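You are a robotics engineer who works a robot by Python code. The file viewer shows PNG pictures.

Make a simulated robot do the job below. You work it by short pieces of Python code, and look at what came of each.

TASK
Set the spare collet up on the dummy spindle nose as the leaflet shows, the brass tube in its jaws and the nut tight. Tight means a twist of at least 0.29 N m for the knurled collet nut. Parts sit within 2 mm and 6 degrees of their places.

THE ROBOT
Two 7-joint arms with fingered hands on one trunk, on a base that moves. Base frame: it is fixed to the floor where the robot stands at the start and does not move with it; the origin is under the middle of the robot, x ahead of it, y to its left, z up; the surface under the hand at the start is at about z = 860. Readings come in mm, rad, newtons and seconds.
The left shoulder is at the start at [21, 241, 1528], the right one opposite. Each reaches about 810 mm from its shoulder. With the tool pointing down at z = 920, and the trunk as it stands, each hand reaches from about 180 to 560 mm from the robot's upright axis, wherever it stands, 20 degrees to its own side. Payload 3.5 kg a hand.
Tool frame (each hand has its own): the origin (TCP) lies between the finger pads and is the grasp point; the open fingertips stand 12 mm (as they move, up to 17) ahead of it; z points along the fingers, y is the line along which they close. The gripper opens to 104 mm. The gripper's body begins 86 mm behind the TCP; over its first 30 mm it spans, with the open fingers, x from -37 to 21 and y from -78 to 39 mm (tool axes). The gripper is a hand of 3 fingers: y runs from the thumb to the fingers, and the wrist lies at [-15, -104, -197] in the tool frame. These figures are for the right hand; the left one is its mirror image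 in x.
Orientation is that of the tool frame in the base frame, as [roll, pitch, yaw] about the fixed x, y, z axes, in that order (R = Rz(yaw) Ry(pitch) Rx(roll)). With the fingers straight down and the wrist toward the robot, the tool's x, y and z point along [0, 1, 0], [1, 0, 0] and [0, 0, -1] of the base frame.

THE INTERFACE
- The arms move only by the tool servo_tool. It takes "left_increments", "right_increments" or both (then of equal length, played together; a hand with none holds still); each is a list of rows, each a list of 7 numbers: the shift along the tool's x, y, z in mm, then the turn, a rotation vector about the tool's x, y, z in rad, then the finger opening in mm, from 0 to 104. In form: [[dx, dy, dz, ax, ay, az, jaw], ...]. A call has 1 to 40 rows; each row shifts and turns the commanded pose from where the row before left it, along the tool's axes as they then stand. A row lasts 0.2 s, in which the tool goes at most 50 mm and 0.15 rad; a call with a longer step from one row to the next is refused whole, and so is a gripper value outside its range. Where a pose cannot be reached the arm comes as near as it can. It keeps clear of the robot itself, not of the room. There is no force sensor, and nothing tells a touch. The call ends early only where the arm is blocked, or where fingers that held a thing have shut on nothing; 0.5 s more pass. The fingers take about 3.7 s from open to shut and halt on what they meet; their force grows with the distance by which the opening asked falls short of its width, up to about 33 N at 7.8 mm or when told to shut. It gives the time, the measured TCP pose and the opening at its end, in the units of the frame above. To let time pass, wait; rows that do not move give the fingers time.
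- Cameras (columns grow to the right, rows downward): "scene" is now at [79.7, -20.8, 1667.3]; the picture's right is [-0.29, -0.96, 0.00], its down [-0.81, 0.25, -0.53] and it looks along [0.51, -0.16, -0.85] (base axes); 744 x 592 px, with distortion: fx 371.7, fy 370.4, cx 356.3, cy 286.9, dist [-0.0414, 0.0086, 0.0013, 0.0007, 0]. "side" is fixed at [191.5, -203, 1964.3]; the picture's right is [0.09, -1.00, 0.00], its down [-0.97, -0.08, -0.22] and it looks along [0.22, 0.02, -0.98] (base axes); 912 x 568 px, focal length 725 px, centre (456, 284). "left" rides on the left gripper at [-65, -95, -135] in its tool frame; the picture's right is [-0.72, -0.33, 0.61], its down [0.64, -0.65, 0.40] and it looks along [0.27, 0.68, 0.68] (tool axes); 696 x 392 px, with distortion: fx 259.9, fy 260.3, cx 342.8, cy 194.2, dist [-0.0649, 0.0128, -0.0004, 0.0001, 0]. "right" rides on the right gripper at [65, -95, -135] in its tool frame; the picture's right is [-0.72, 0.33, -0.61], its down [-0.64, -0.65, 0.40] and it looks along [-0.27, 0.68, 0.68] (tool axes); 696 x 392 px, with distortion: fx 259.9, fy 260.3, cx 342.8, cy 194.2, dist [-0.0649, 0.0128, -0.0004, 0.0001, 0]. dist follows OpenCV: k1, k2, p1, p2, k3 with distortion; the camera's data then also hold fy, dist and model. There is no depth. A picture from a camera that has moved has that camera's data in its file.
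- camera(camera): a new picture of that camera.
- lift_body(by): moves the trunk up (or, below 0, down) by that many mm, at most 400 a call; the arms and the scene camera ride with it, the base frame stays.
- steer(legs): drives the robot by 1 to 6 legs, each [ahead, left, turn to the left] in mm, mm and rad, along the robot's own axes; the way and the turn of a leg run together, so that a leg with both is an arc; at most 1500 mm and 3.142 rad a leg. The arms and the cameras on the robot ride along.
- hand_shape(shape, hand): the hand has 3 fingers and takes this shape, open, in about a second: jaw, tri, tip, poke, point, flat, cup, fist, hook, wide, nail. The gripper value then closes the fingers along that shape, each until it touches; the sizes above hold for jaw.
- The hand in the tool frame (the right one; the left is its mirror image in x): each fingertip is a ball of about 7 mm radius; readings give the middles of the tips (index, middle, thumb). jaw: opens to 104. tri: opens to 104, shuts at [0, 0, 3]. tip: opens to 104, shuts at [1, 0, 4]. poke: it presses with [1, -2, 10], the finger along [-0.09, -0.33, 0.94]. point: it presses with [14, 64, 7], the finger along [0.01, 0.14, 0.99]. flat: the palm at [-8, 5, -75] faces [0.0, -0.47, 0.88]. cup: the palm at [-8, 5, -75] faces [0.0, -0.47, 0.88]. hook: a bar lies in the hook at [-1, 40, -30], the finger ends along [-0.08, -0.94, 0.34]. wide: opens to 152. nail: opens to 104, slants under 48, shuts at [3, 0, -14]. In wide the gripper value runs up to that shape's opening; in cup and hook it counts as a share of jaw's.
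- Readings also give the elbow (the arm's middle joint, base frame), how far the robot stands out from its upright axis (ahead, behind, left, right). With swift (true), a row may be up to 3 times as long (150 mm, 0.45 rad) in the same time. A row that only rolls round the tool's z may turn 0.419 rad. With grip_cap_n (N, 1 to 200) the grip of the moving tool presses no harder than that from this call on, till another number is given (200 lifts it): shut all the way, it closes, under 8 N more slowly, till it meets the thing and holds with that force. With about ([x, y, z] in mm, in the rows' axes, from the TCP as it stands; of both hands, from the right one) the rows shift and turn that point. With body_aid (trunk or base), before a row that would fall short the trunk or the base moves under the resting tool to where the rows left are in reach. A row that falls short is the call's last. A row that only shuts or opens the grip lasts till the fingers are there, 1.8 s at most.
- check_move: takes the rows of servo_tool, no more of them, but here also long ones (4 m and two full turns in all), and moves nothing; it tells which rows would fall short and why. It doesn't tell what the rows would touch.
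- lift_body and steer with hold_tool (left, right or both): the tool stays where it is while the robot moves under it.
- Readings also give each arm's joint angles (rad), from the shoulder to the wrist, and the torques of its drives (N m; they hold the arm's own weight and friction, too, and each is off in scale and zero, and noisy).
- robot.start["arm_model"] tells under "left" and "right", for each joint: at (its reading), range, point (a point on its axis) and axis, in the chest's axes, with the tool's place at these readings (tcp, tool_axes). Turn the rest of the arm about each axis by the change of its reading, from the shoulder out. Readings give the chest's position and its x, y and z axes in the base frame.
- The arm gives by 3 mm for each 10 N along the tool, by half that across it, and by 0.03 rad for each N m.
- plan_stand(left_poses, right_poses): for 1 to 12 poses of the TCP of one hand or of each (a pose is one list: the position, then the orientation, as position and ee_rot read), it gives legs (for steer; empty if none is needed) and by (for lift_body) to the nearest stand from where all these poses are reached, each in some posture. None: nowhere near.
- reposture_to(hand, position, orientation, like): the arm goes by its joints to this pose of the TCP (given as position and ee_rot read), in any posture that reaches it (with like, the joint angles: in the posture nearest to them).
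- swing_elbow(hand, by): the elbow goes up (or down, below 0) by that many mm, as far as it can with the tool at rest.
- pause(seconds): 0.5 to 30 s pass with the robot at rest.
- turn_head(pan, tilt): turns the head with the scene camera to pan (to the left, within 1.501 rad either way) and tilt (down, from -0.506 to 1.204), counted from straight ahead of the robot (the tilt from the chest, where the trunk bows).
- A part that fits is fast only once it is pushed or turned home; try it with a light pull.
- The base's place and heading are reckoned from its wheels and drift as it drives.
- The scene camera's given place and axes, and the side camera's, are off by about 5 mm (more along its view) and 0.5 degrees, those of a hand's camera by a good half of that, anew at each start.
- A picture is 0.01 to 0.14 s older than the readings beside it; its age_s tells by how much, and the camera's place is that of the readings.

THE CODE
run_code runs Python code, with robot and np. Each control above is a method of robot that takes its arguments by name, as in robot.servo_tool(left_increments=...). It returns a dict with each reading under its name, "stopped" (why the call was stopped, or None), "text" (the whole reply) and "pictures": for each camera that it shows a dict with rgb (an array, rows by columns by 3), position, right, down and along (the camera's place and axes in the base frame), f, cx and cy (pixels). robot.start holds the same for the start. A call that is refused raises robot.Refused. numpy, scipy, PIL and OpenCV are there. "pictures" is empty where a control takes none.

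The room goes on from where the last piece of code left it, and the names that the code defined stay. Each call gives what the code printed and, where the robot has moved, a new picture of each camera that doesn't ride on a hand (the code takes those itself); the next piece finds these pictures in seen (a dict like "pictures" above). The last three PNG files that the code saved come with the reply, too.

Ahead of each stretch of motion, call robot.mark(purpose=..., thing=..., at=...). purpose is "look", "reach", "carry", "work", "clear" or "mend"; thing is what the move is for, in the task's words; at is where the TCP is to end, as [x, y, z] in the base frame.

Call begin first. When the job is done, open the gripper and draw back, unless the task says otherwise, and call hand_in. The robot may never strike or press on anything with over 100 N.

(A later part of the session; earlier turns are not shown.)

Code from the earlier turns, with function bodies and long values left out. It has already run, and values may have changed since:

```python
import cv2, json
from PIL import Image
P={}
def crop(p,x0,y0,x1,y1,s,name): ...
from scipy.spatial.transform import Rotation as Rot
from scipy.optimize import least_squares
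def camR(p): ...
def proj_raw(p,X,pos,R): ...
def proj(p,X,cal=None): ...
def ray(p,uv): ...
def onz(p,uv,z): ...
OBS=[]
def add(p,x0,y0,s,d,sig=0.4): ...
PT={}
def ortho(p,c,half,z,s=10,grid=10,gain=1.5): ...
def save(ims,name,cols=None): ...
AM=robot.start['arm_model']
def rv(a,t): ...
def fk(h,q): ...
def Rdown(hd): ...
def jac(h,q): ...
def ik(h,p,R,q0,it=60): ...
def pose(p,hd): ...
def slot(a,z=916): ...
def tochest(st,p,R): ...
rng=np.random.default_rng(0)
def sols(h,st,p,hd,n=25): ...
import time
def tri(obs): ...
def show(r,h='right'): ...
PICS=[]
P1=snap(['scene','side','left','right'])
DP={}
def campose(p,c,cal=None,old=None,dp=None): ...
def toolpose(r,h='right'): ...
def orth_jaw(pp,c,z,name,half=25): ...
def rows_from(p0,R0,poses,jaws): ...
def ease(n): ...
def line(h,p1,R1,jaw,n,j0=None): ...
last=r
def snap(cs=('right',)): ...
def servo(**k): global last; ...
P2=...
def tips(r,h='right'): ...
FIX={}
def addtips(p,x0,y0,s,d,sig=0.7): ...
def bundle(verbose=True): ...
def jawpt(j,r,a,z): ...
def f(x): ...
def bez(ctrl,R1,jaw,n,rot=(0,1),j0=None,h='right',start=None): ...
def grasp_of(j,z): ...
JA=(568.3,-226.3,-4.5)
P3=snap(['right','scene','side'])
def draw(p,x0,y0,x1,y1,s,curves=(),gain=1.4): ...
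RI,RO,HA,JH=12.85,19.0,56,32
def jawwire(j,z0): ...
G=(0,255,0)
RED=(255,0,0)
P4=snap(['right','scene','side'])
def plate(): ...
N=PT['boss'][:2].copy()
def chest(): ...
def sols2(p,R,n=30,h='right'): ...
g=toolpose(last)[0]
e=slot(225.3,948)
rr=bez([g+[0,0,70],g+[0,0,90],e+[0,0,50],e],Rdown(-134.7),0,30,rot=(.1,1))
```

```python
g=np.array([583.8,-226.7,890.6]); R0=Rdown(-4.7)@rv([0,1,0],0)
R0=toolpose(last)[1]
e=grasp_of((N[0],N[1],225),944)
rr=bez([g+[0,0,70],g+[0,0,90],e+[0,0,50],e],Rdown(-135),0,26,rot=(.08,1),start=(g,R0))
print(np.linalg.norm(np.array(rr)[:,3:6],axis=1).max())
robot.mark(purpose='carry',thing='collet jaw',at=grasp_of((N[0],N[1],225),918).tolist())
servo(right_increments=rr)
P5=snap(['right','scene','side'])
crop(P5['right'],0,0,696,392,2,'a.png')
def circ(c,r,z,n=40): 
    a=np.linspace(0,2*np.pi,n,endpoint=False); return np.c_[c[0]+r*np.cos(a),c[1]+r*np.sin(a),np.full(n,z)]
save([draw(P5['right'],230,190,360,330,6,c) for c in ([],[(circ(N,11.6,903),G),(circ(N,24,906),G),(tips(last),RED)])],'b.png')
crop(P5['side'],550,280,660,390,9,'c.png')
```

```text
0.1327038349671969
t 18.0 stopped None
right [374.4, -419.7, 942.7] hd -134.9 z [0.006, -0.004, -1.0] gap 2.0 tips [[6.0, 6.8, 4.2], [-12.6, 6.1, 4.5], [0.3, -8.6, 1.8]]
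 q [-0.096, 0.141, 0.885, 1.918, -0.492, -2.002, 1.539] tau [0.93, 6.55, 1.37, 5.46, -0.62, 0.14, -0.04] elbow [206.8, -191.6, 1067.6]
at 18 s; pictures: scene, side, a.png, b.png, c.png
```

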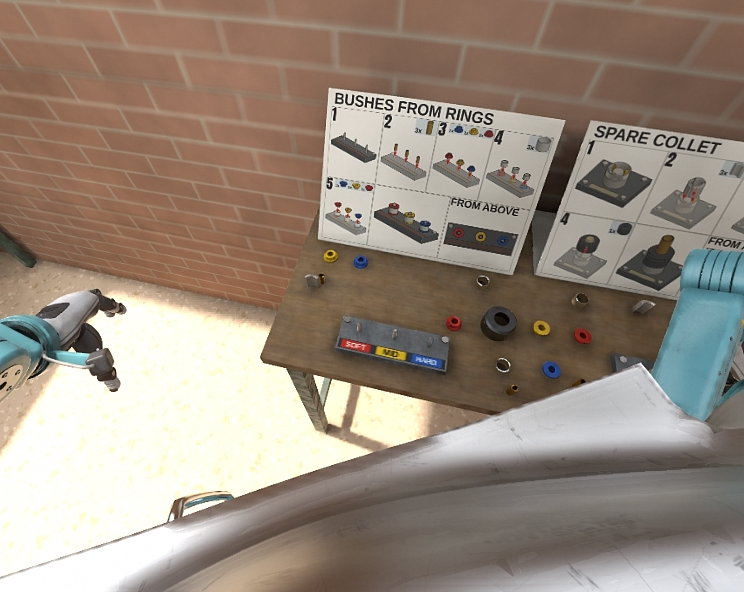

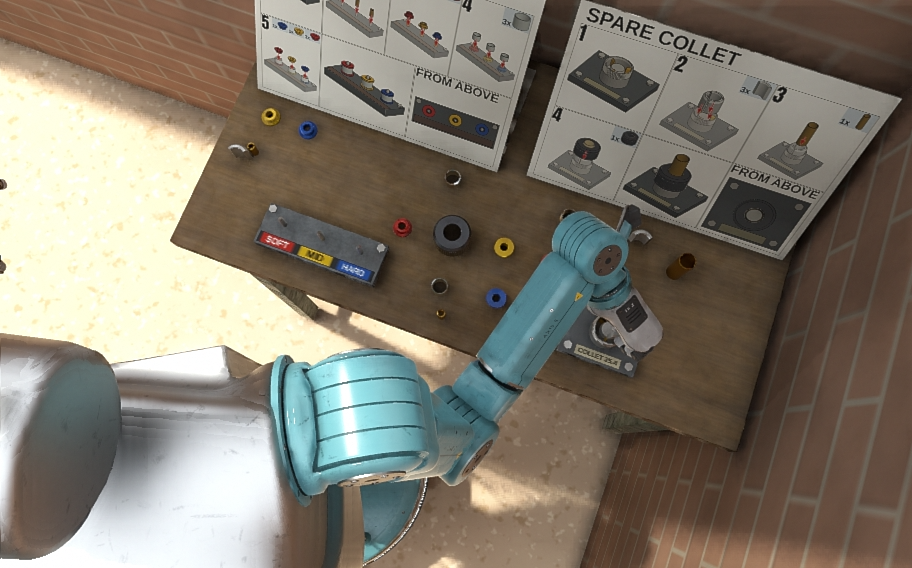

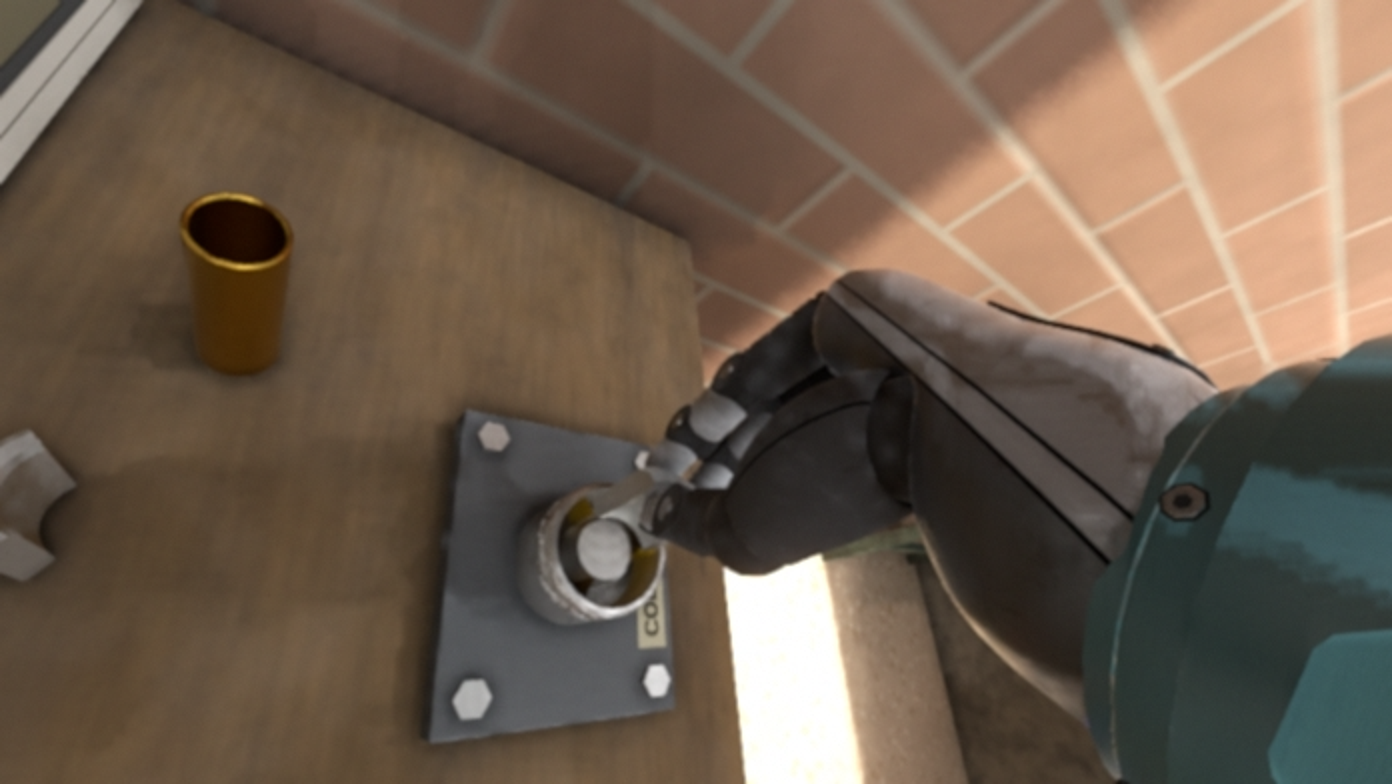

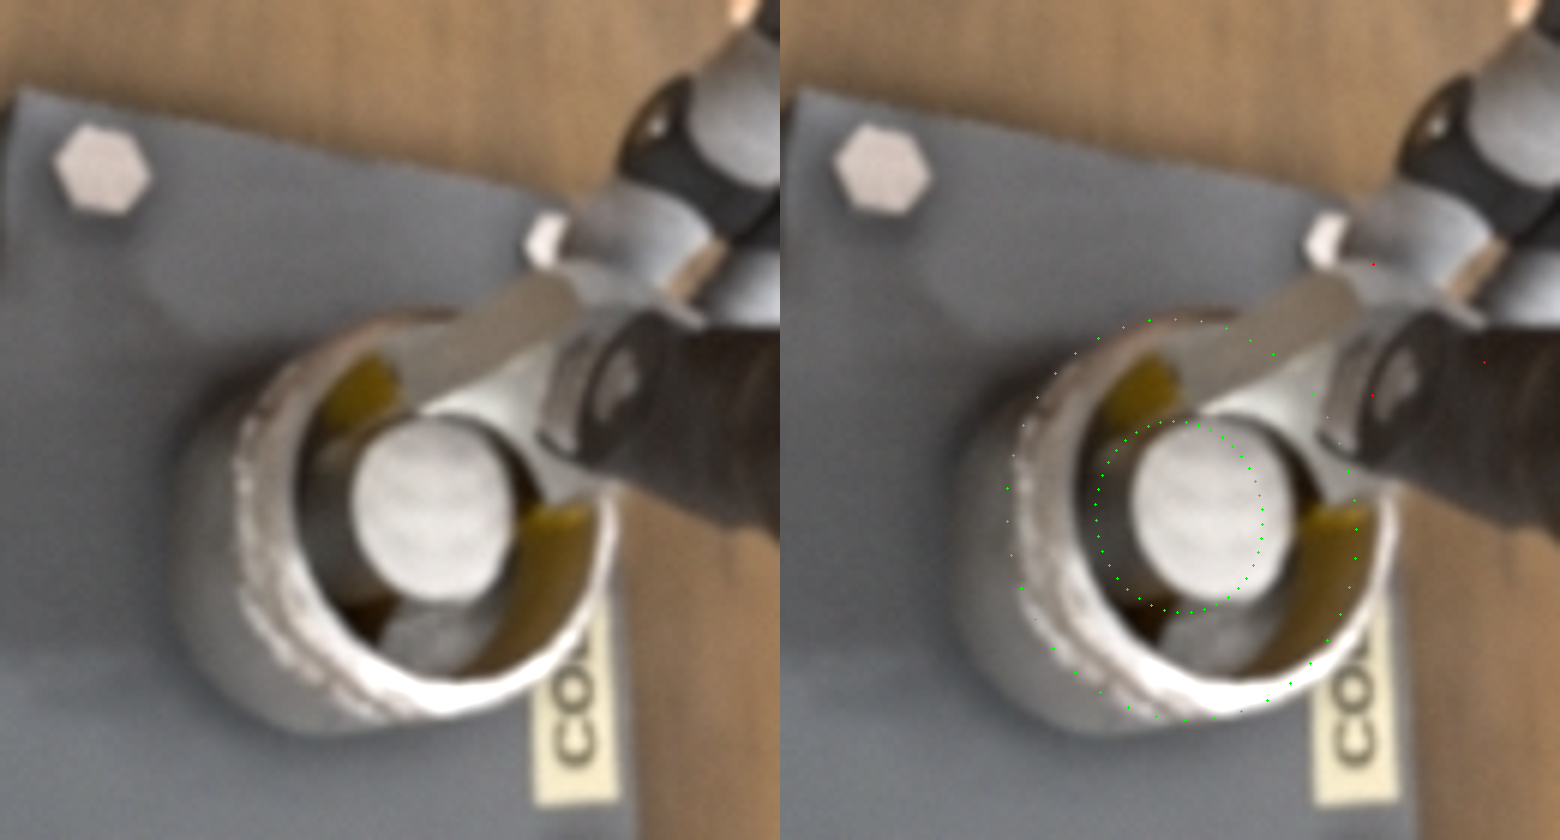

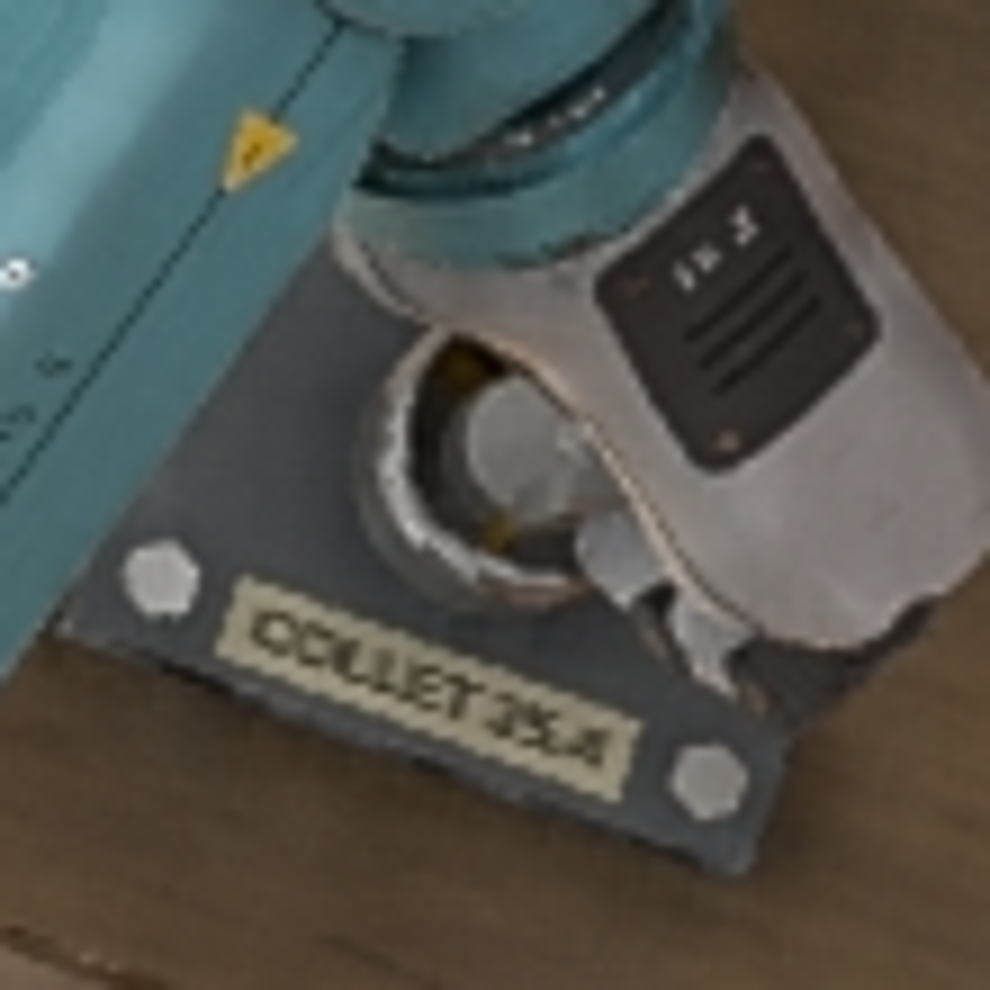

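```python
add(P5['right'],230,190,6,dict(boss=(433,508),BR=(102,168)),0.3)
add(P5['right'],0,0,2,dict(BL=(472,699),FL=(657,681),tube=(237,231)),0.4)
bundle(['boss','BL','BR','FL','FR','tube','nut','L3','yel']); plate()
N=PT['boss'][:2].copy(); ZB=PT['boss'][2]
save([draw(P4['right'],285,220,350,285,12),draw(P5['right'],285,220,350,285,12)],'a.png')
save([ortho(P5['right'],N,32,z,s=12,gain=1.2) for z in (ZB,ZB+5)],'b.png')
save([draw(P2['right'],190,180,270,255,10),draw(P3['right'],285,220,360,295,10)],'c.png')
```

```text
rms 0.6346485278462125 worst [((2, 'red2'), np.float64(3.3)), ((-3, 'BR'), np.float64(2.3)), ((-2, 'red2'), np.float64(2.2)), ((-2, 's3'), np.float64(1.7))] old [2.16 0.3 ] 0.3199460049127039
scene [-4.43  3.72 -0.04] [-0.13 -0.15 -0.01] [1.8  2.65 2.01]
side [-2.67  1.91  5.26] [ 0.15 -0.14 -0.64] [3.61 3.86 2.82]
left [-1.34  3.83 -4.48] [-0.05  0.11  0.05] [1.38 1.48 1.32]
right [-0.64 -0.91 -5.16] [-0.35 -0.18  0.01] [0.83 0.66 0.87]
BL [ 431.91 -371.46  880.31] [0.46 0.45 1.26]
BR [ 407.3  -463.65  880.34] [0.62 0.65 1.26]
FL [ 358.93 -351.8   880.34] [0.53 0.49 1.26]
FR [ 333.93 -444.12  880.33] [0.74 0.69 1.27]
L3 [ 625.78 -270.58  866.65] [1.01 0.68 1.55]
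boss [ 382.93 -407.82  904.55] [0.56 0.51 1.23]
nut [ 510.25 -162.75  898.13] [0.84 0.55 1.59]
tube [ 490.26 -511.79  930.88] [0.7  1.14 1.57]
yel [ 501.56 -244.51  875.21] [0.54 0.47 1.34]
plate [ 383.02 -407.76  880.33] 75.74709292543314 95.53106143311005 -14.99281870913815 -15.050470958879856
at 18 s; pictures: a.png, b.png, c.png
```

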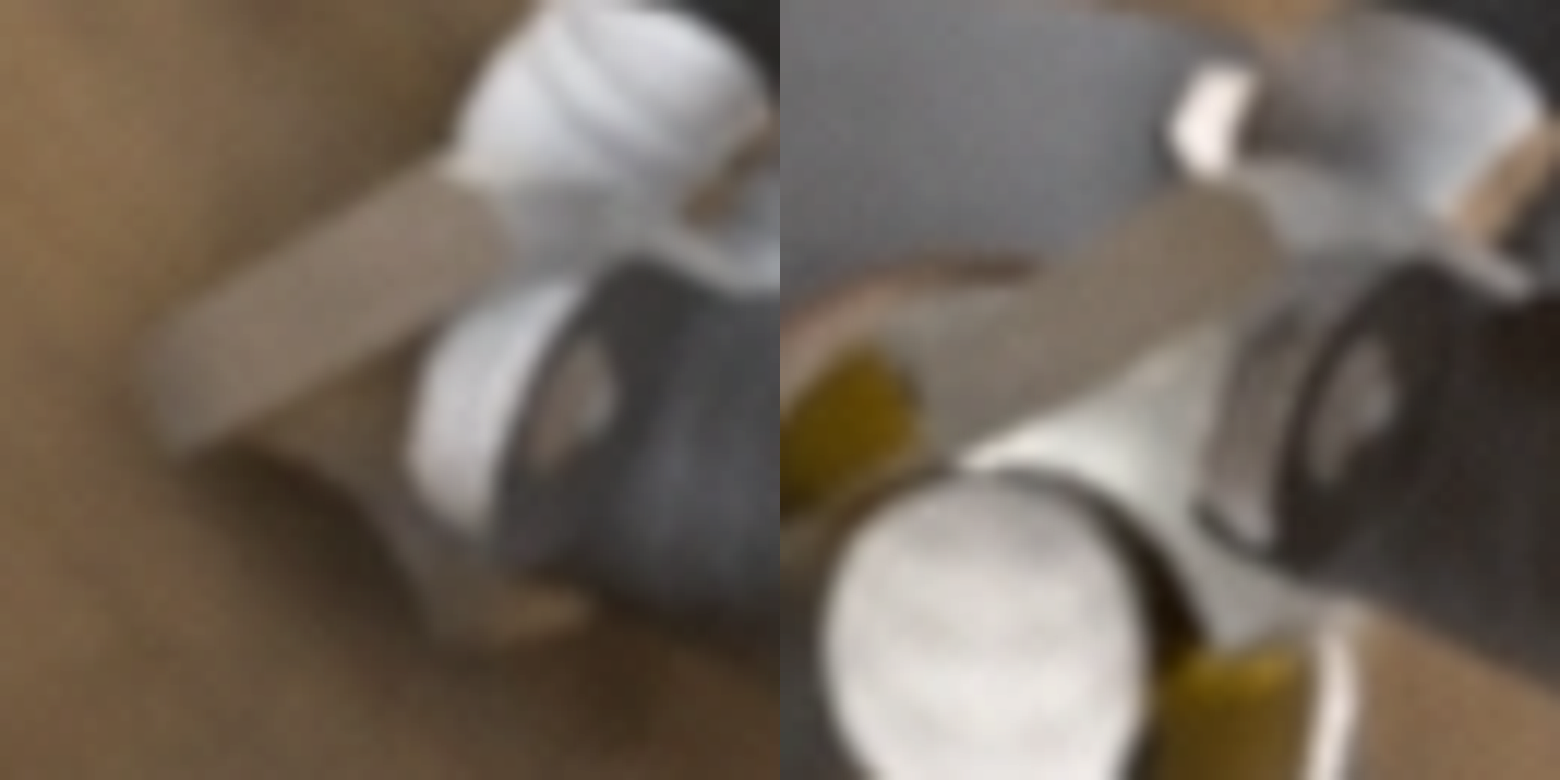

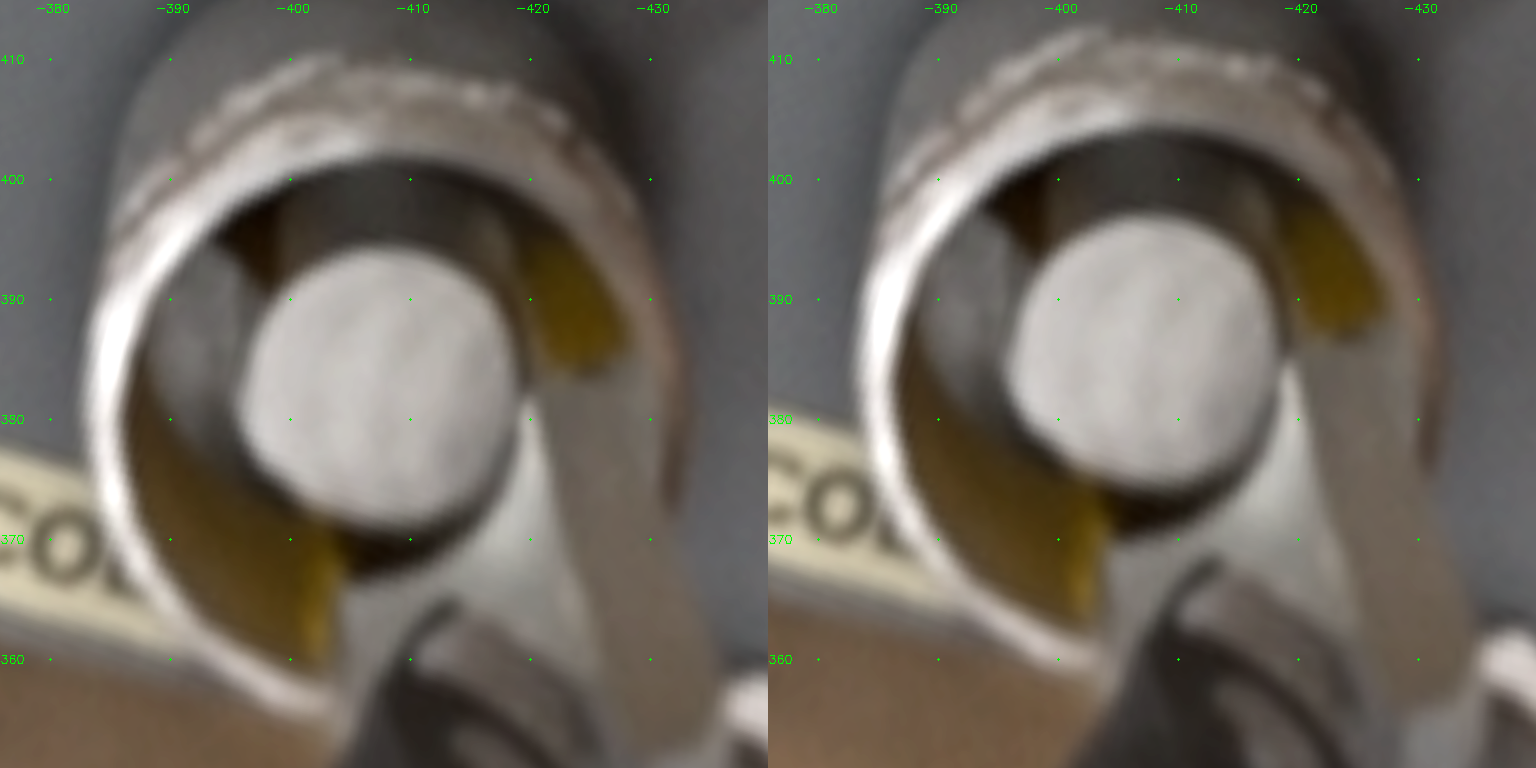

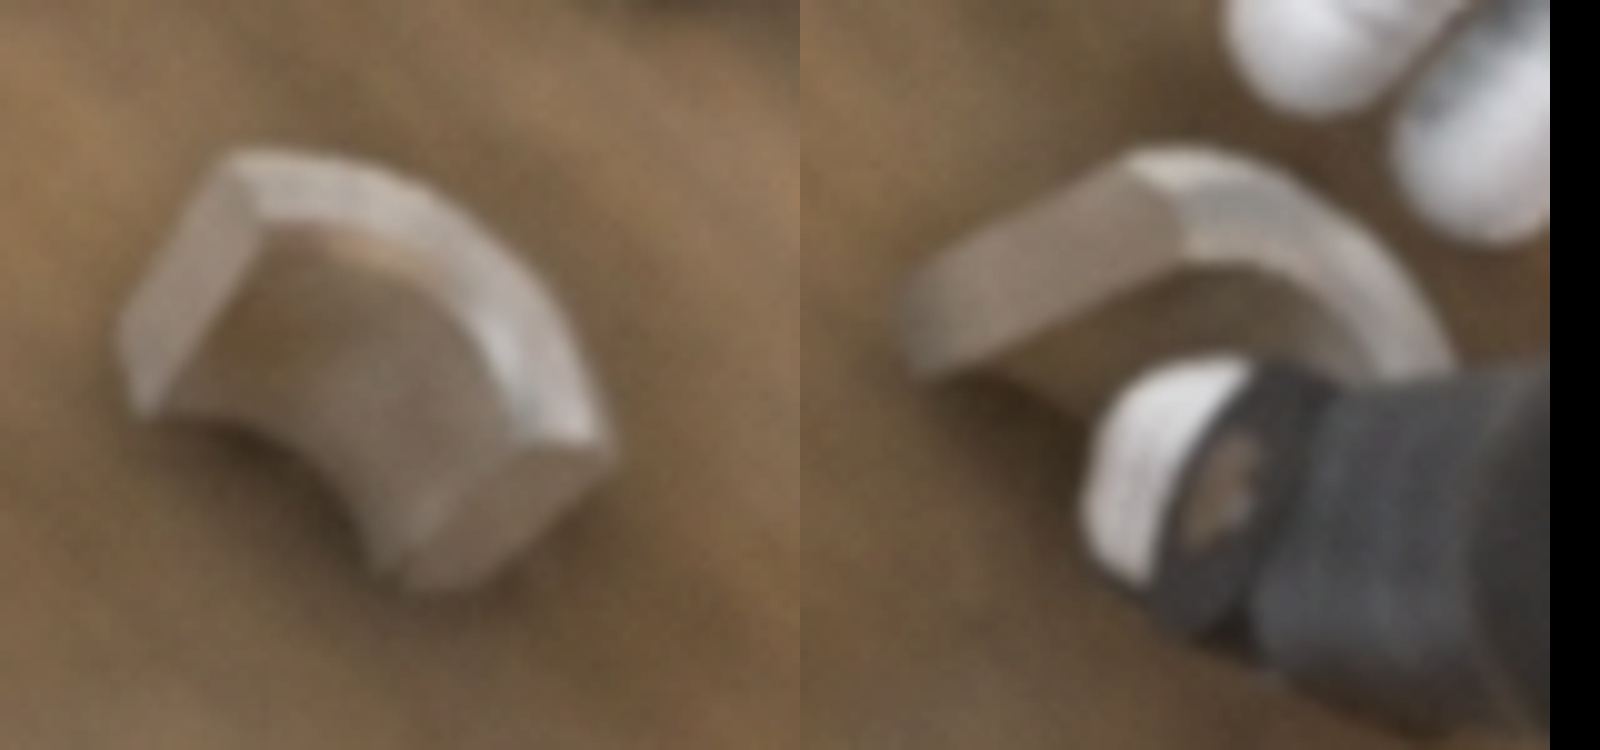

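```python
from scipy.sparse import lil_matrix
from scipy.ndimage import gaussian_filter
L0=PT['L3'].copy(); ev=np.r_[np.sin(np.radians(15)),np.cos(np.radians(15)),0]; eu=np.r_[ev[1],-ev[0],0]
ew=eu*np.sin(np.radians(30))+np.array([0,0,1])*np.cos(np.radians(30))
aa,bb=np.meshgrid(np.arange(480,-440,-1.),np.arange(320,-10,-1.))
LX=L0+aa[...,None]*ev+bb[...,None]*ew
def rectL(p):
    uv=proj(p,LX.reshape(-1,3)).astype(np.float32).reshape(*aa.shape,2)
    pos,R=campose(p,p['name']); Y=(LX-pos)@R; bad=(Y[...,2]<20)|(np.hypot(Y[...,0],Y[...,1])>2*Y[...,2]); uv[bad]=-10
    g=cv2.cvtColor(p['rgb'],cv2.COLOR_RGB2GRAY).astype(np.float32)
    ok=(uv[...,0]>1)&(uv[...,1]>1)&(uv[...,0]<g.shape[1]-2)&(uv[...,1]<g.shape[0]-2)
    return cv2.remap(g,uv[...,0],uv[...,1],cv2.INTER_CUBIC),ok
def bp(g): return gaussian_filter(g,1.6)-gaussian_filter(g,7)
ref,okr=rectL(P['side']); refb=bp(ref)
mask=(((aa>60)&(aa<450))|((aa<-14)&(aa>-405)))&(bb>16)&(bb<280)&(cv2.erode(okr.astype(np.uint8),np.ones((41,41)))>0)
LC=cv2.goodFeaturesToTrack(refb,45,0.04,32,mask=mask.astype(np.uint8),blockSize=15).reshape(-1,2).astype(int)
def matchL(p,w=13,m=6):
    g,ok=rectL(p); gb=bp(g); cnt=0
    for k,(x,y) in enumerate(LC):
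        if y-w-m<0 or y+w+m+1>g.shape[0] or not ok[y-w-m:y+w+m+1,x-w-m:x+w+m+1].all(): continue
        c=cv2.matchTemplate(gb[y-w-m:y+w+m+1,x-w-m:x+w+m+1],refb[y-w:y+w+1,x-w:x+w+1],cv2.TM_CCOEFF_NORMED)
        i,j=np.unravel_index(c.argmax(),c.shape)
        if c.max()<.93 or not(0<i<2*m and 0<j<2*m): continue
        Z=c[i-1:i+2,j-1:j+2]; gr=np.array([Z[1,2]-Z[1,0],Z[2,1]-Z[0,1]])/2; hxy=(Z[2,2]+Z[0,0]-Z[0,2]-Z[2,0])/4
        d=-np.linalg.solve([[Z[1,2]+Z[1,0]-2*Z[1,1],hxy],[hxy,Z[2,1]+Z[0,1]-2*Z[1,1]]],gr)
        X=LX[y,x]-(j-m+d[0])*ev-(i-m+d[1])*ew
        n='lf%02d'%k; PT.setdefault(n,LX[y,x].copy()); OBS.append((p,n,proj(p,X)[0],.25)); cnt+=1
    return cnt
for p in list(P.values())+[P1['scene'],P1['left'],P1['right'],P2['right'],P2['scene'],P3['right'],P4['right']]: print(p['name'],p['id'],matchL(p),end='; ')
from collections import Counter
cn=Counter(o[1] for o in OBS); OBS[:]=[o for o in OBS if cn[o[1]]>1 or o[1] in FIX]
t=time.time(); bundle(['boss','L3','yel']); plate(); print(time.time()-t)
print((proj(P5['side'],tips(last))+.5-[550,280])*9)
def marks(p,s=2):
    im=draw(p,0,0,p['rgb'].shape[1],p['rgb'].shape[0],s,gain=1.1)
    for n in PT:
        if n[:2] in('lf','ti'): continue
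        u=(proj(p,PT[n])[0]+.5)*s
        if abs(u).max()<3000: cv2.circle(im,(int(u[0]),int(u[1])),1,G,-1); cv2.putText(im,n,(int(u[0])+6,int(u[1])),0,.5,G)
    return im
save(marks(P3['right']),'a.png')
```

```text
scene -1 43; side -2 45; left -3 6; right -4 11; scene 0 30; left 2 0; right 3 13; right 4 6; scene 5 30; right 7 2; right 10 2; rms 0.48346659891207494 worst [((2, 'red2'), np.float64(3.3)), ((-3, 'BR'), np.float64(2.5)), ((3, 'red'), np.float64(2.1)), ((-2, 's3'), np.float64(1.9))] old [ 1.12 -0.11] 0.3175850220633704
scene [-6.76  3.9  -2.04] [-0.05 -0.09  0.07] [1.39 1.81 1.57]
side [ 0.06 -0.44  1.81] [ 0.05 -0.29 -0.45] [2.15 2.62 2.12]
left [-2.08  4.19 -4.04] [0.04 0.07 0.11] [1.23 1.3  1.19]
right [-0.9  -0.31 -4.7 ] [-0.25 -0.16  0.15] [0.69 0.54 0.8 ]
L3 [ 626.52 -270.74  865.84] [0.91 0.65 1.35]
boss [ 382.61 -408.08  903.68] [0.5  0.47 1.09]
yel [ 502.01 -244.45  874.01] [0.51 0.43 1.15]
plate [ 382.69 -408.04  879.38] 75.92928787219206 95.75971081051873 -15.090484950414103 -15.175398958735357
2.880253314971924
[[707.   475.79]
 [616.66 547.19]
 [617.84 422.19]]
at 18 s; pictures: a.png
```

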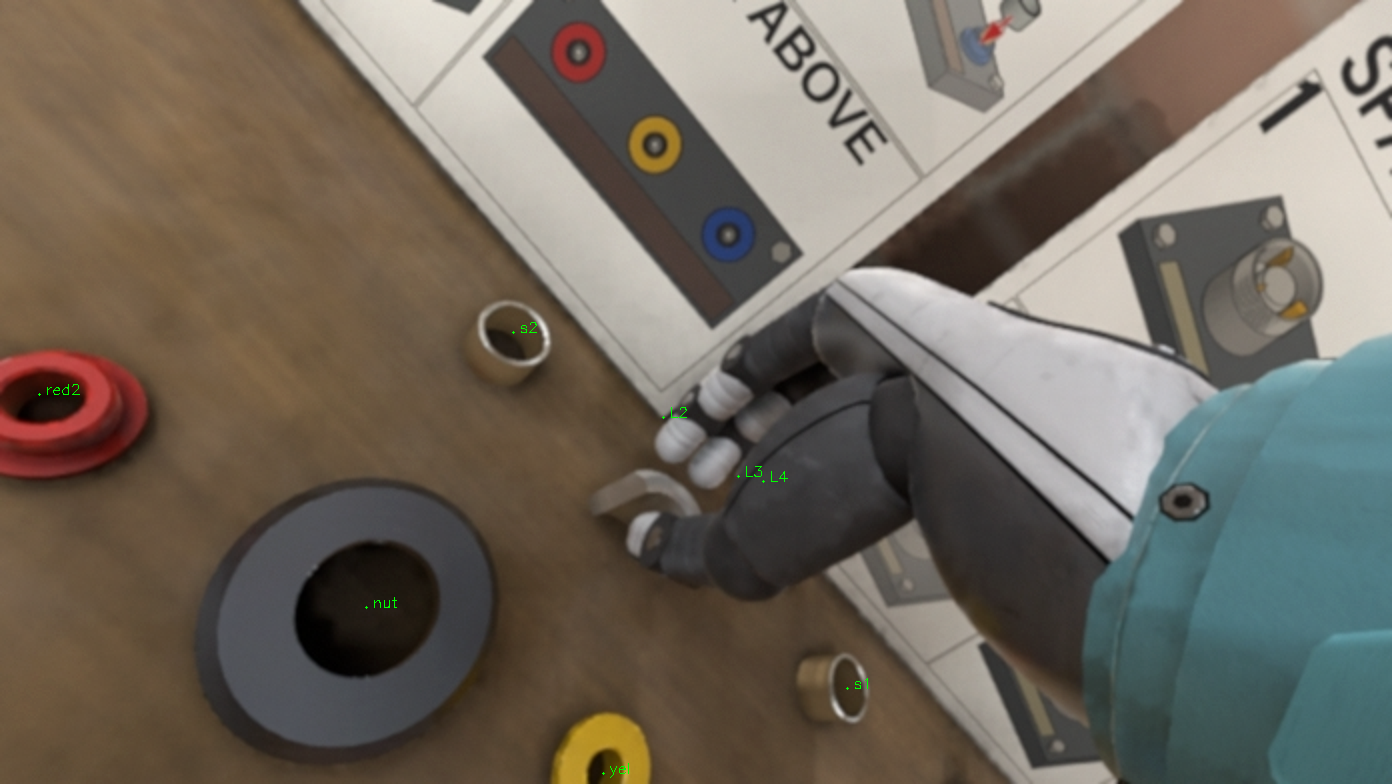

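```python
add(P3['right'],0,0,2,dict(s2=(514,333),nut=(367,608),s1=(849,688)),0.7)
add(P3['right'],260,190,6,dict(L2=(430,117)))
add(P4['right'],260,190,6,dict(L2=(441,112)))
addtips(P5['side'],550,280,9,{1:(615,548)},0.5)
bundle(['boss','yel','tube','nut']); plate(); N=(PT['boss'][:2]+sum(PT[k] for k in['BL','BR','FL','FR'])[:2]/4)/2; ZB=PT['boss'][2]
def jl(r,a,z): a=np.radians(np.atleast_1d(a)); return np.c_[r*np.cos(a),r*np.sin(a),z+0*a]
def jres(p,org,s,T,sh,corners,arcs):
    ri,ha,h=sh; t,R=T; px=lambda L:(proj(p,t+L@R.T)+.5-org)*s; r=[]
    for (sd,top),XY in corners.items(): r+=list(px(jl(ri,sd*ha,top*h))[0]-XY)
    for top,pts in arcs.items():
        C=px(jl(ri,np.linspace(-70,70,141),top*h))
        for XY in pts:
            k=np.clip(np.linalg.norm(C-XY,axis=1).argmin(),1,139); d=C[k+1]-C[k-1]; d/=np.linalg.norm(d); e=np.array(XY)-C[k]; r.append(d[0]*e[1]-d[1]*e[0])
    return np.array(r)/s/.4
Rz=lambda a:rv([0,0,1],np.radians(a))
def f(x):
    T=(x[:3],Rz(x[3])); sh=x[4:7]
    return np.r_[jres(P2['right'],(190,180),10,T,sh,{(1,0):(145,422),(1,1):(265,225),(-1,0):(385,585),(-1,1):(528,445)},{0:[(230,430),(300,462),(350,520)],1:[(420,275),(480,340)]}),
      jres(P3['right'],(285,220),10,T,sh,{(1,0):(120,382),(1,1):(385,258)},{1:[(450,262),(530,305),(575,365)]}),(x[2]-(PT['yel'][2]-10))/.7,(x[4]-12.9)/.3]
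s=least_squares(f,[567,-225,864,-4,12.8,56,32]); print(s.x,s.fun); SH=s.x[4:7]; ZT=s.x[2]
def truetool(p):
    dp=DP.get(p['id'],np.zeros(6)); R=camR(p); pos=p['position']+R@dp[:3]; R=R@cv2.Rodrigues(dp[3:])[0]
    Rt=R@RCT.T; return pos-Rt@TCT,Rt
rp=[p for p in PICS+[P['right']] if p['name']=='right']
RCT=Rot.from_matrix([toolpose(p['read'])[1].T@camR(p) for p in rp]).mean().as_matrix(); TCT=np.mean([toolpose(p['read'])[1].T@(p['position']-toolpose(p['read'])[0]) for p in rp],0); print(TCT)
def fitheld(p,org,s,corners,arcs,hd,grip_tool,sig=(1.5,1,.5)):
    tt,Rt=truetool(p)
    def T(x): 
        R=Rz(x[3])@Rot.from_rotvec(np.radians([x[4],x[5],0])).as_matrix(); return x[:3],R
    def f(x):
        t,R=T(x); g=Rt.T@(t+R@[16,0,23]-tt)
        return np.r_[jres(p,org,s,(t,R),SH,corners,arcs),(g-grip_tool)/sig,x[4:]/2]
    o=least_squares(f,np.r_[tt-Rz(hd)@[16,0,27],hd,0,0]); t,R=T(o.x)
    print('jaw',o.x,'grip in tool',Rt.T@(t+R@[16,0,23]-tt),'res',o.fun,'tool',tt); return t,R
t4=truetool(P4['right']); gz=t4[0][2]-(ZT+23)
J4=fitheld(P4['right'],(285,220),12,{(1,0):(177,462),(1,1):(515,250),(-1,0):(440,640)},{0:[(300,470),(375,530)]},-4.5,[0,0,gz])
J5=fitheld(P5['right'],(285,220),12,{(1,0):(172,465),(1,1):(510,258),(-1,0):(440,650)},{0:[(300,487),(380,555)]},-135,[0,0,gz])
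print(N,ZB,'offset radial,tang',Rz(225)[:2,:2].T@(J5[0][:2]-N))
def wire(T):
    ri,ha,h=SH; A=np.linspace(-ha,ha,15); Z=np.linspace(0,h,12)
    L=np.vstack([jl(ri,A,0),jl(18.8,A,0),jl(ri,A,h),jl(19.8,A,h-2.5)]+[jl(ri,[-ha,ha],z) for z in Z]); return T[0]+L@T[1].T
keys=np.array([[*(N+r*np.array([np.cos(a),np.sin(a)])),z] for a in np.radians([45,165,285]) for r in np.linspace(12,21,6) for z in (ZB,)])
save([draw(P5['right'],255,215,355,325,8,c) for c in ([],[(circ(N,11.6,ZB),G),(circ(N,22.6,ZB+5),G),(keys,(0,255,255)),(wire(J5),RED)])],'a.png')
```

```text
rms 0.48201666677467486 worst [((2, 'red2'), np.float64(3.3)), ((-3, 'BR'), np.float64(2.6)), ((3, 'red'), np.float64(2.1)), ((3, 's1'), np.float64(1.9))] old [ 1.14 -0.14] 0.32115334666677936
scene [-6.75  3.86 -1.95] [-0.04 -0.08  0.07] [1.37 1.8  1.55]
side [ 0.12 -0.59  1.87] [ 0.04 -0.29 -0.45] [2.12 2.58 2.09]
left [-2.07  4.17 -3.99] [0.05 0.07 0.12] [1.23 1.29 1.17]
right [-1.01 -0.29 -4.69] [-0.24 -0.15  0.16] [0.64 0.53 0.8 ]
boss [ 382.65 -408.11  903.65] [0.49 0.46 1.07]
nut [ 511.04 -162.49  896.86] [0.62 0.45 1.3 ]
tube [ 490.06 -512.74  929.84] [0.63 0.95 1.33]
yel [ 502.05 -244.49  873.99] [0.49 0.43 1.13]
plate [ 382.72 -408.08  879.36] 75.92431075655489 95.75305759427647 -15.09851373455663 -15.183552882614876
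[ 563.73 -224.24  862.42   -6.     13.74   49.26   34.42] [-0.08 -1.56 -0.15  3.98 -3.11  0.89 -1.59 -0.52 -1.86 -1.06 -0.84  1.02 -0.73  0.46  0.46  0.37  0.78 -0.48 -0.98 -2.04 -2.24  2.79]
[  64.91  -94.94 -136.04]
jaw [ 564.14 -225.24  864.05   -3.07   -0.89    5.96] grip in tool [ 0.04 -1.47  4.8 ] res [-0.01 -0.42 -0.14  0.45 -0.21  0.21 -0.17 -0.79  0.03 -1.47  0.33 -0.44  2.98] tool [ 583.9  -226.02  890.06]
jaw [ 387.44 -404.87  915.96 -134.08   -0.48    6.11] grip in tool [-0.04 -2.11  4.87] res [ 0.17  0.57 -0.18  0.21 -1.17  0.52 -1.26 -1.29 -0.02 -2.11  0.47 -0.24  3.05] tool [ 373.3  -419.69  941.99]
[ 382.69 -408.09] 903.6522441081734 offset radial,tang [-5.64  1.09]
at 18 s; pictures: a.png
```

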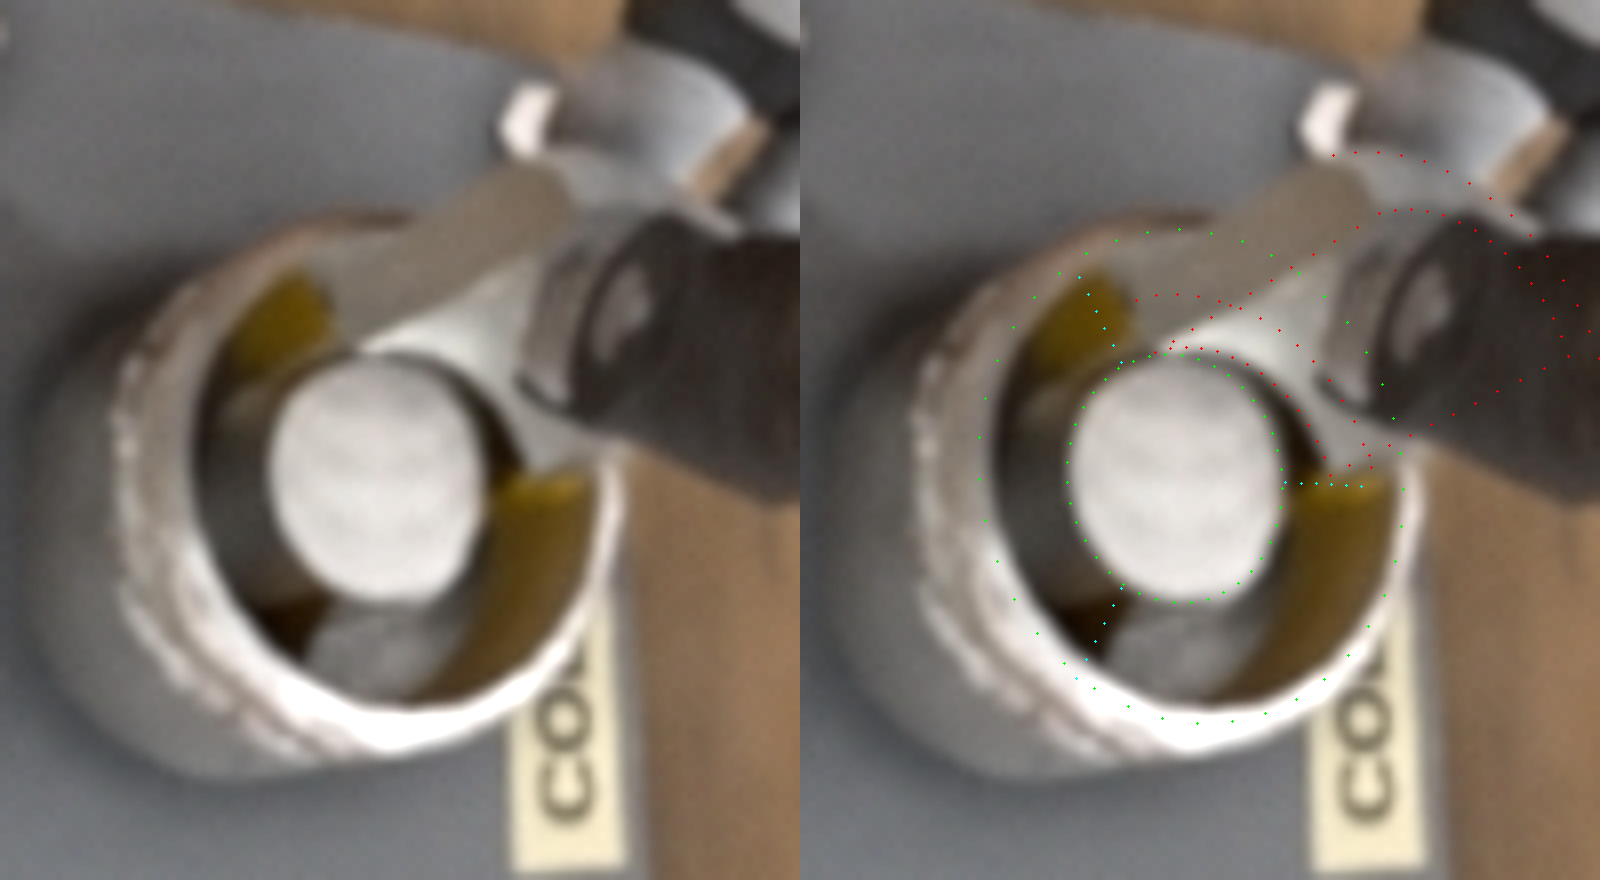

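```python
def orthoT(p,c,hd,half,z,s=12,gain=1.5,curves=()):
    n=int(2*half*s); jj,ii=np.meshgrid(np.arange(n),np.arange(n)); R=Rz(hd)
    L=np.c_[(half-(ii+.5)/s).ravel(),(half-(jj+.5)/s).ravel(),np.zeros(n*n)]
    uv=proj(p,L@R.T+[c[0],c[1],z]).astype(np.float32)
    im=cv2.remap(p['rgb'],uv[:,0].reshape(n,n),uv[:,1].reshape(n,n),cv2.INTER_CUBIC)
    im=np.clip(im.astype(float)*gain,0,255).astype(np.uint8)
    for a in range(-int(half//5)*5,int(half)+1,5):
        for b in range(-int(half//5)*5,int(half)+1,5):
            cv2.circle(im,(int((half-b)*s),int((half-a)*s)),3 if a==b==0 else 1,(0,255,0),-1)
    for X,col in curves:
        for l in (np.array(X)-[c[0],c[1],z])@R: cv2.circle(im,(int((half-l[1])*s),int((half-l[0])*s)),1,col,-1)
    return im
c4=t4[0]; t5=truetool(P5['right']); c5=t5[0]
ims=[]
for dz in (6,-26):
    ims+=[orthoT(p,c4,-4.7,20,c4[2]+dz,s=11) for p in (P2['right'],P3['right'],P4['right'])]+[orthoT(P5['right'],c5,-135,20,c5[2]+dz,s=11)]
save(ims,'a.png',4)
save([draw(P5['right'],0,200,60,300,10,gain=1.5),draw(P['side'],735,72,780,108,18)],'b.png')
```

```text
at 18 s; pictures: a.png, b.png
```

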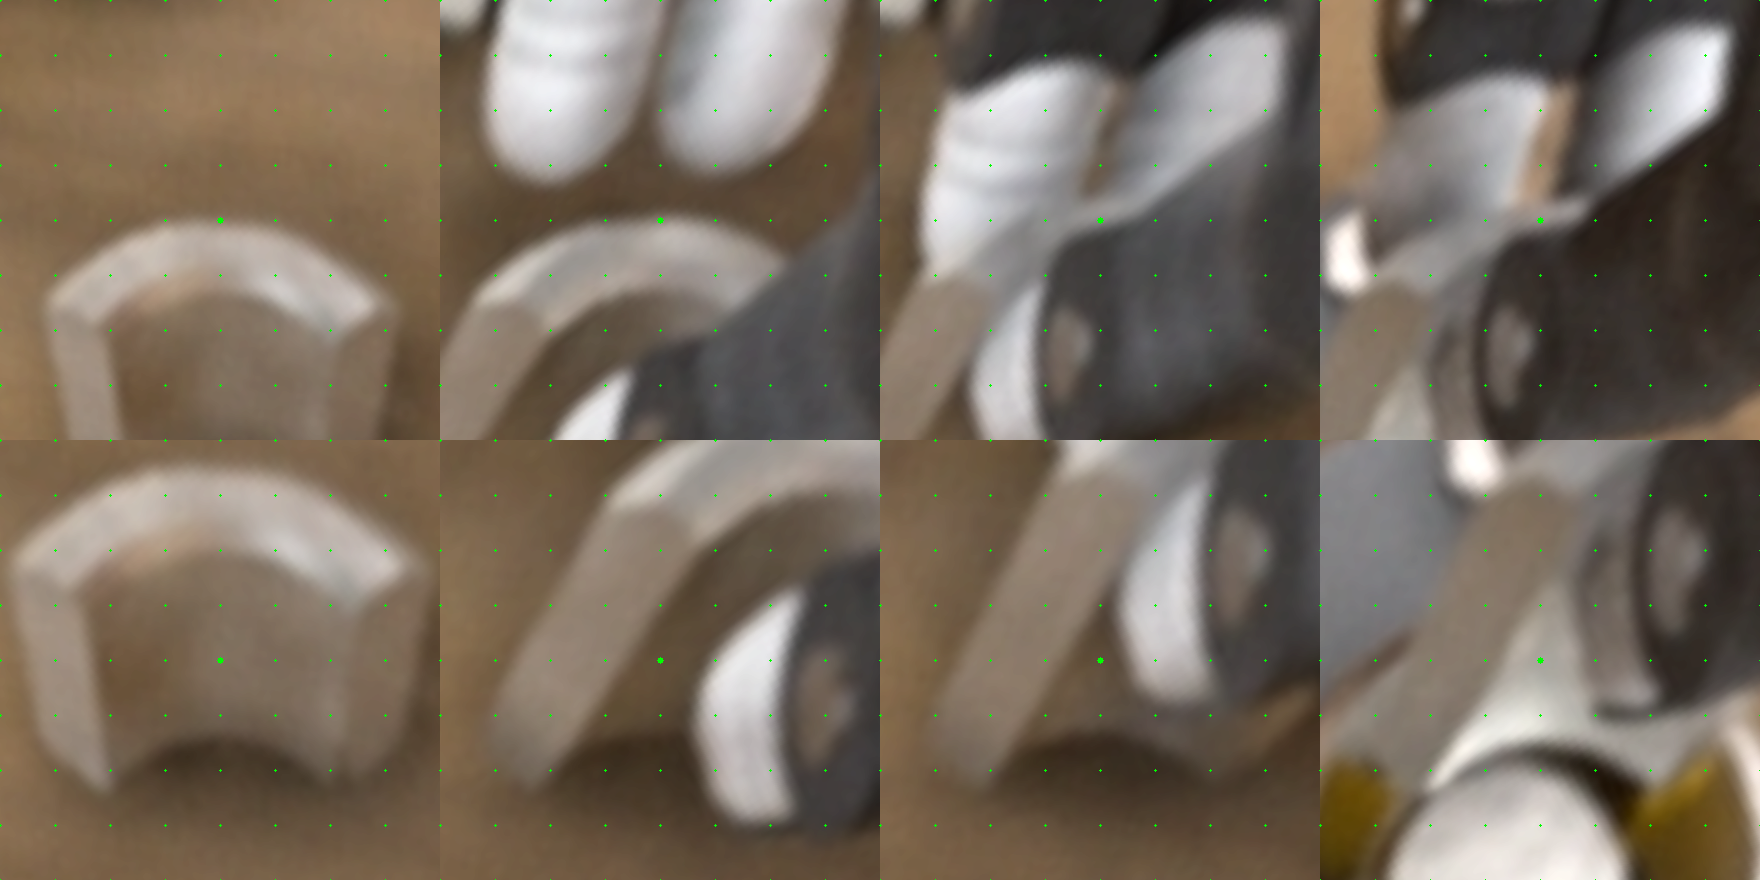

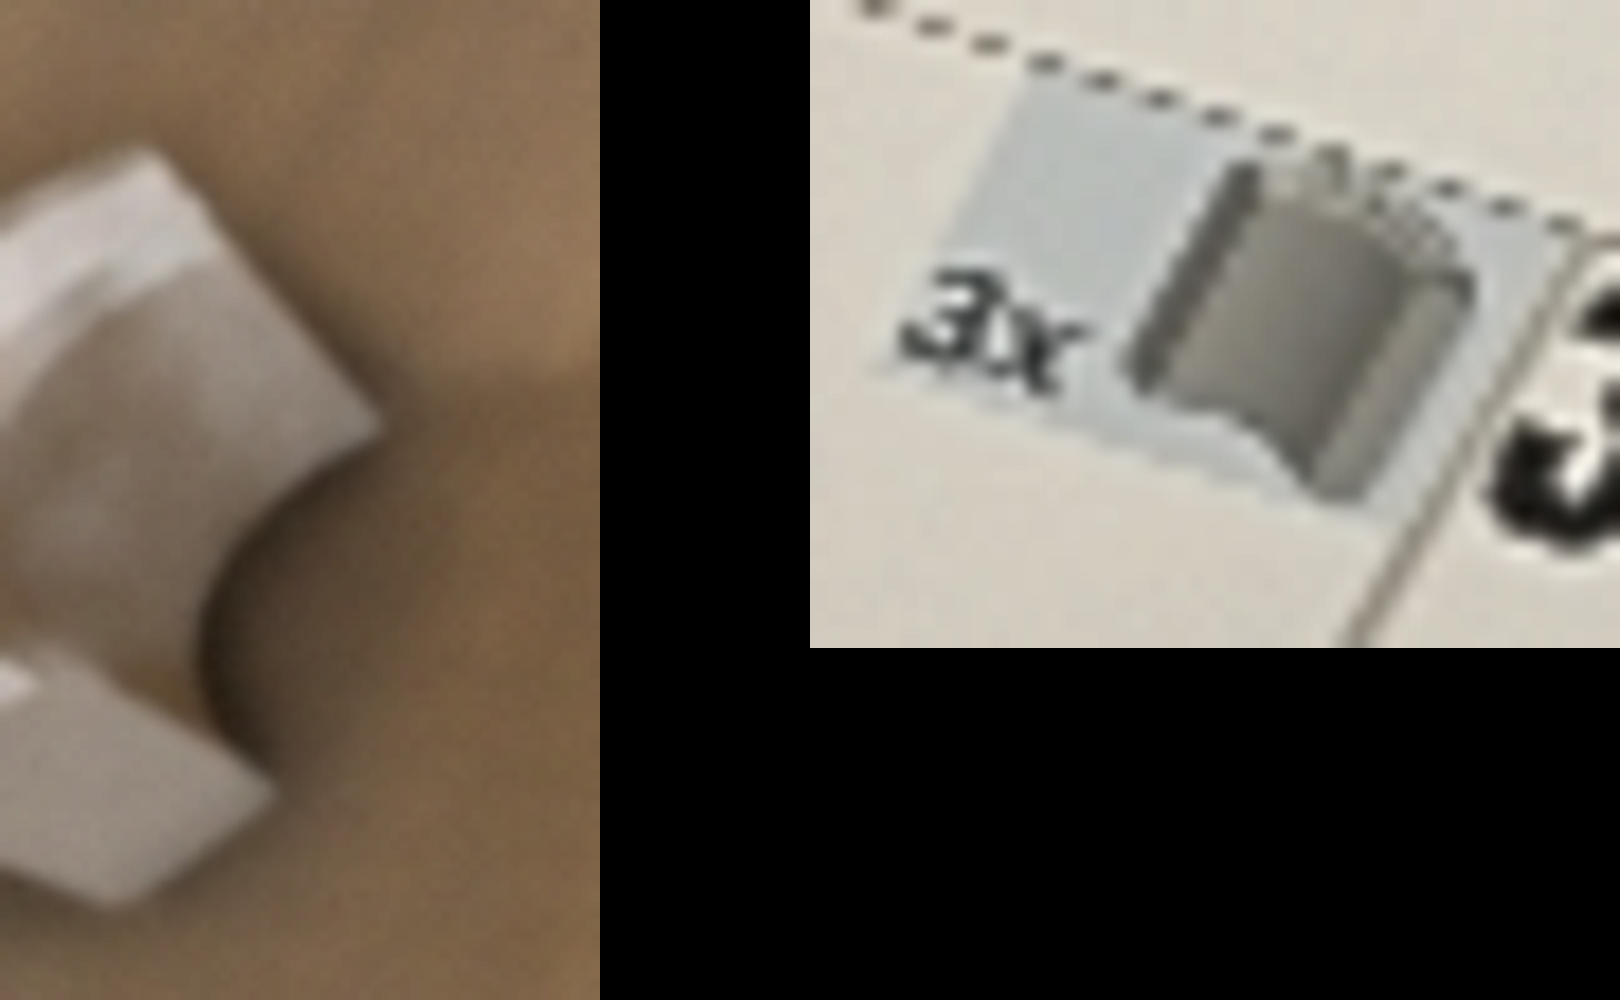

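```python
SH=np.array([12.9,53,31.5])
tt,Rt=t5
J5=(np.r_[tt[:2]+(Rz(-135)@[-20.3,0,0])[:2],tt[2]-25.8],Rz(-134.8)@rv([0,1,0],np.radians(4.5)))
HELD=(Rt.T@(J5[0]-tt),Rt.T@J5[1])
def tool_for(a,off,z,tilt=0,tang=0):
    R=Rz(a)@rv([0,1,0],np.radians(tilt)); t=np.r_[N,z]+Rz(a)@[off,tang,0]
    Rt=R@HELD[1].T; return t-Rt@HELD[0],Rt
def held(p):
    tt,Rt=truetool(p); return tt+Rt@HELD[0],Rt@HELD[1]
e,Re=tool_for(224.9,1.0,ZB+4,1.0); print(e)
rr=bez([e+[0,0,6],e],Re,0,5,start=t5)
c=robot.check_move(right_increments=rr+[[0,0,20,0,0,0,0]]); print(c['text'])
if 'short' not in c['text']:
    servo(right_increments=rr)
    P6=snap(['right','side'])
    save([draw(P6['right'],255,205,355,315,8,c) for c in ([],[(circ(N,11.6,ZB),G),(circ(N,22.6,ZB+5),G),(keys,(0,255,255)),(wire(held(P6['right'])),RED)])],'a.png')
    save([draw(P6['side'],580,300,640,360,13,c) for c in ([],[(circ(N,11.6,ZB),G),(keys,(0,255,255)),(wire(held(P6['right'])),RED)])],'b.png')
    save(marks(P6['right']),'c.png')
```

```text
[ 368.69 -421.94  934.64]
every row is in reach
right fingertips at the last pose, as now bent (base frame): [[367.0, -432.0, 912.0], [355.0, -419.0, 912.0], [374.0, -416.0, 913.0]]
t 19.4 stopped None
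right [369.0, -421.3, 935.5] hd -135.2 z [-0.04, -0.043, -0.998] gap 1.5 tips [[6.2, 5.7, 3.5], [-11.2, 6.2, 4.2], [0.1, -10.4, 2.7]]
 q [-0.103, 0.138, 0.852, 1.881, -0.541, -1.986, 1.569] tau [1.4, 6.45, 1.45, 4.48, -0.71, -0.04, -0.04] elbow [206.5, -189.5, 1065.5]
at 19 s; pictures: scene, side, a.png, b.png, c.png
```

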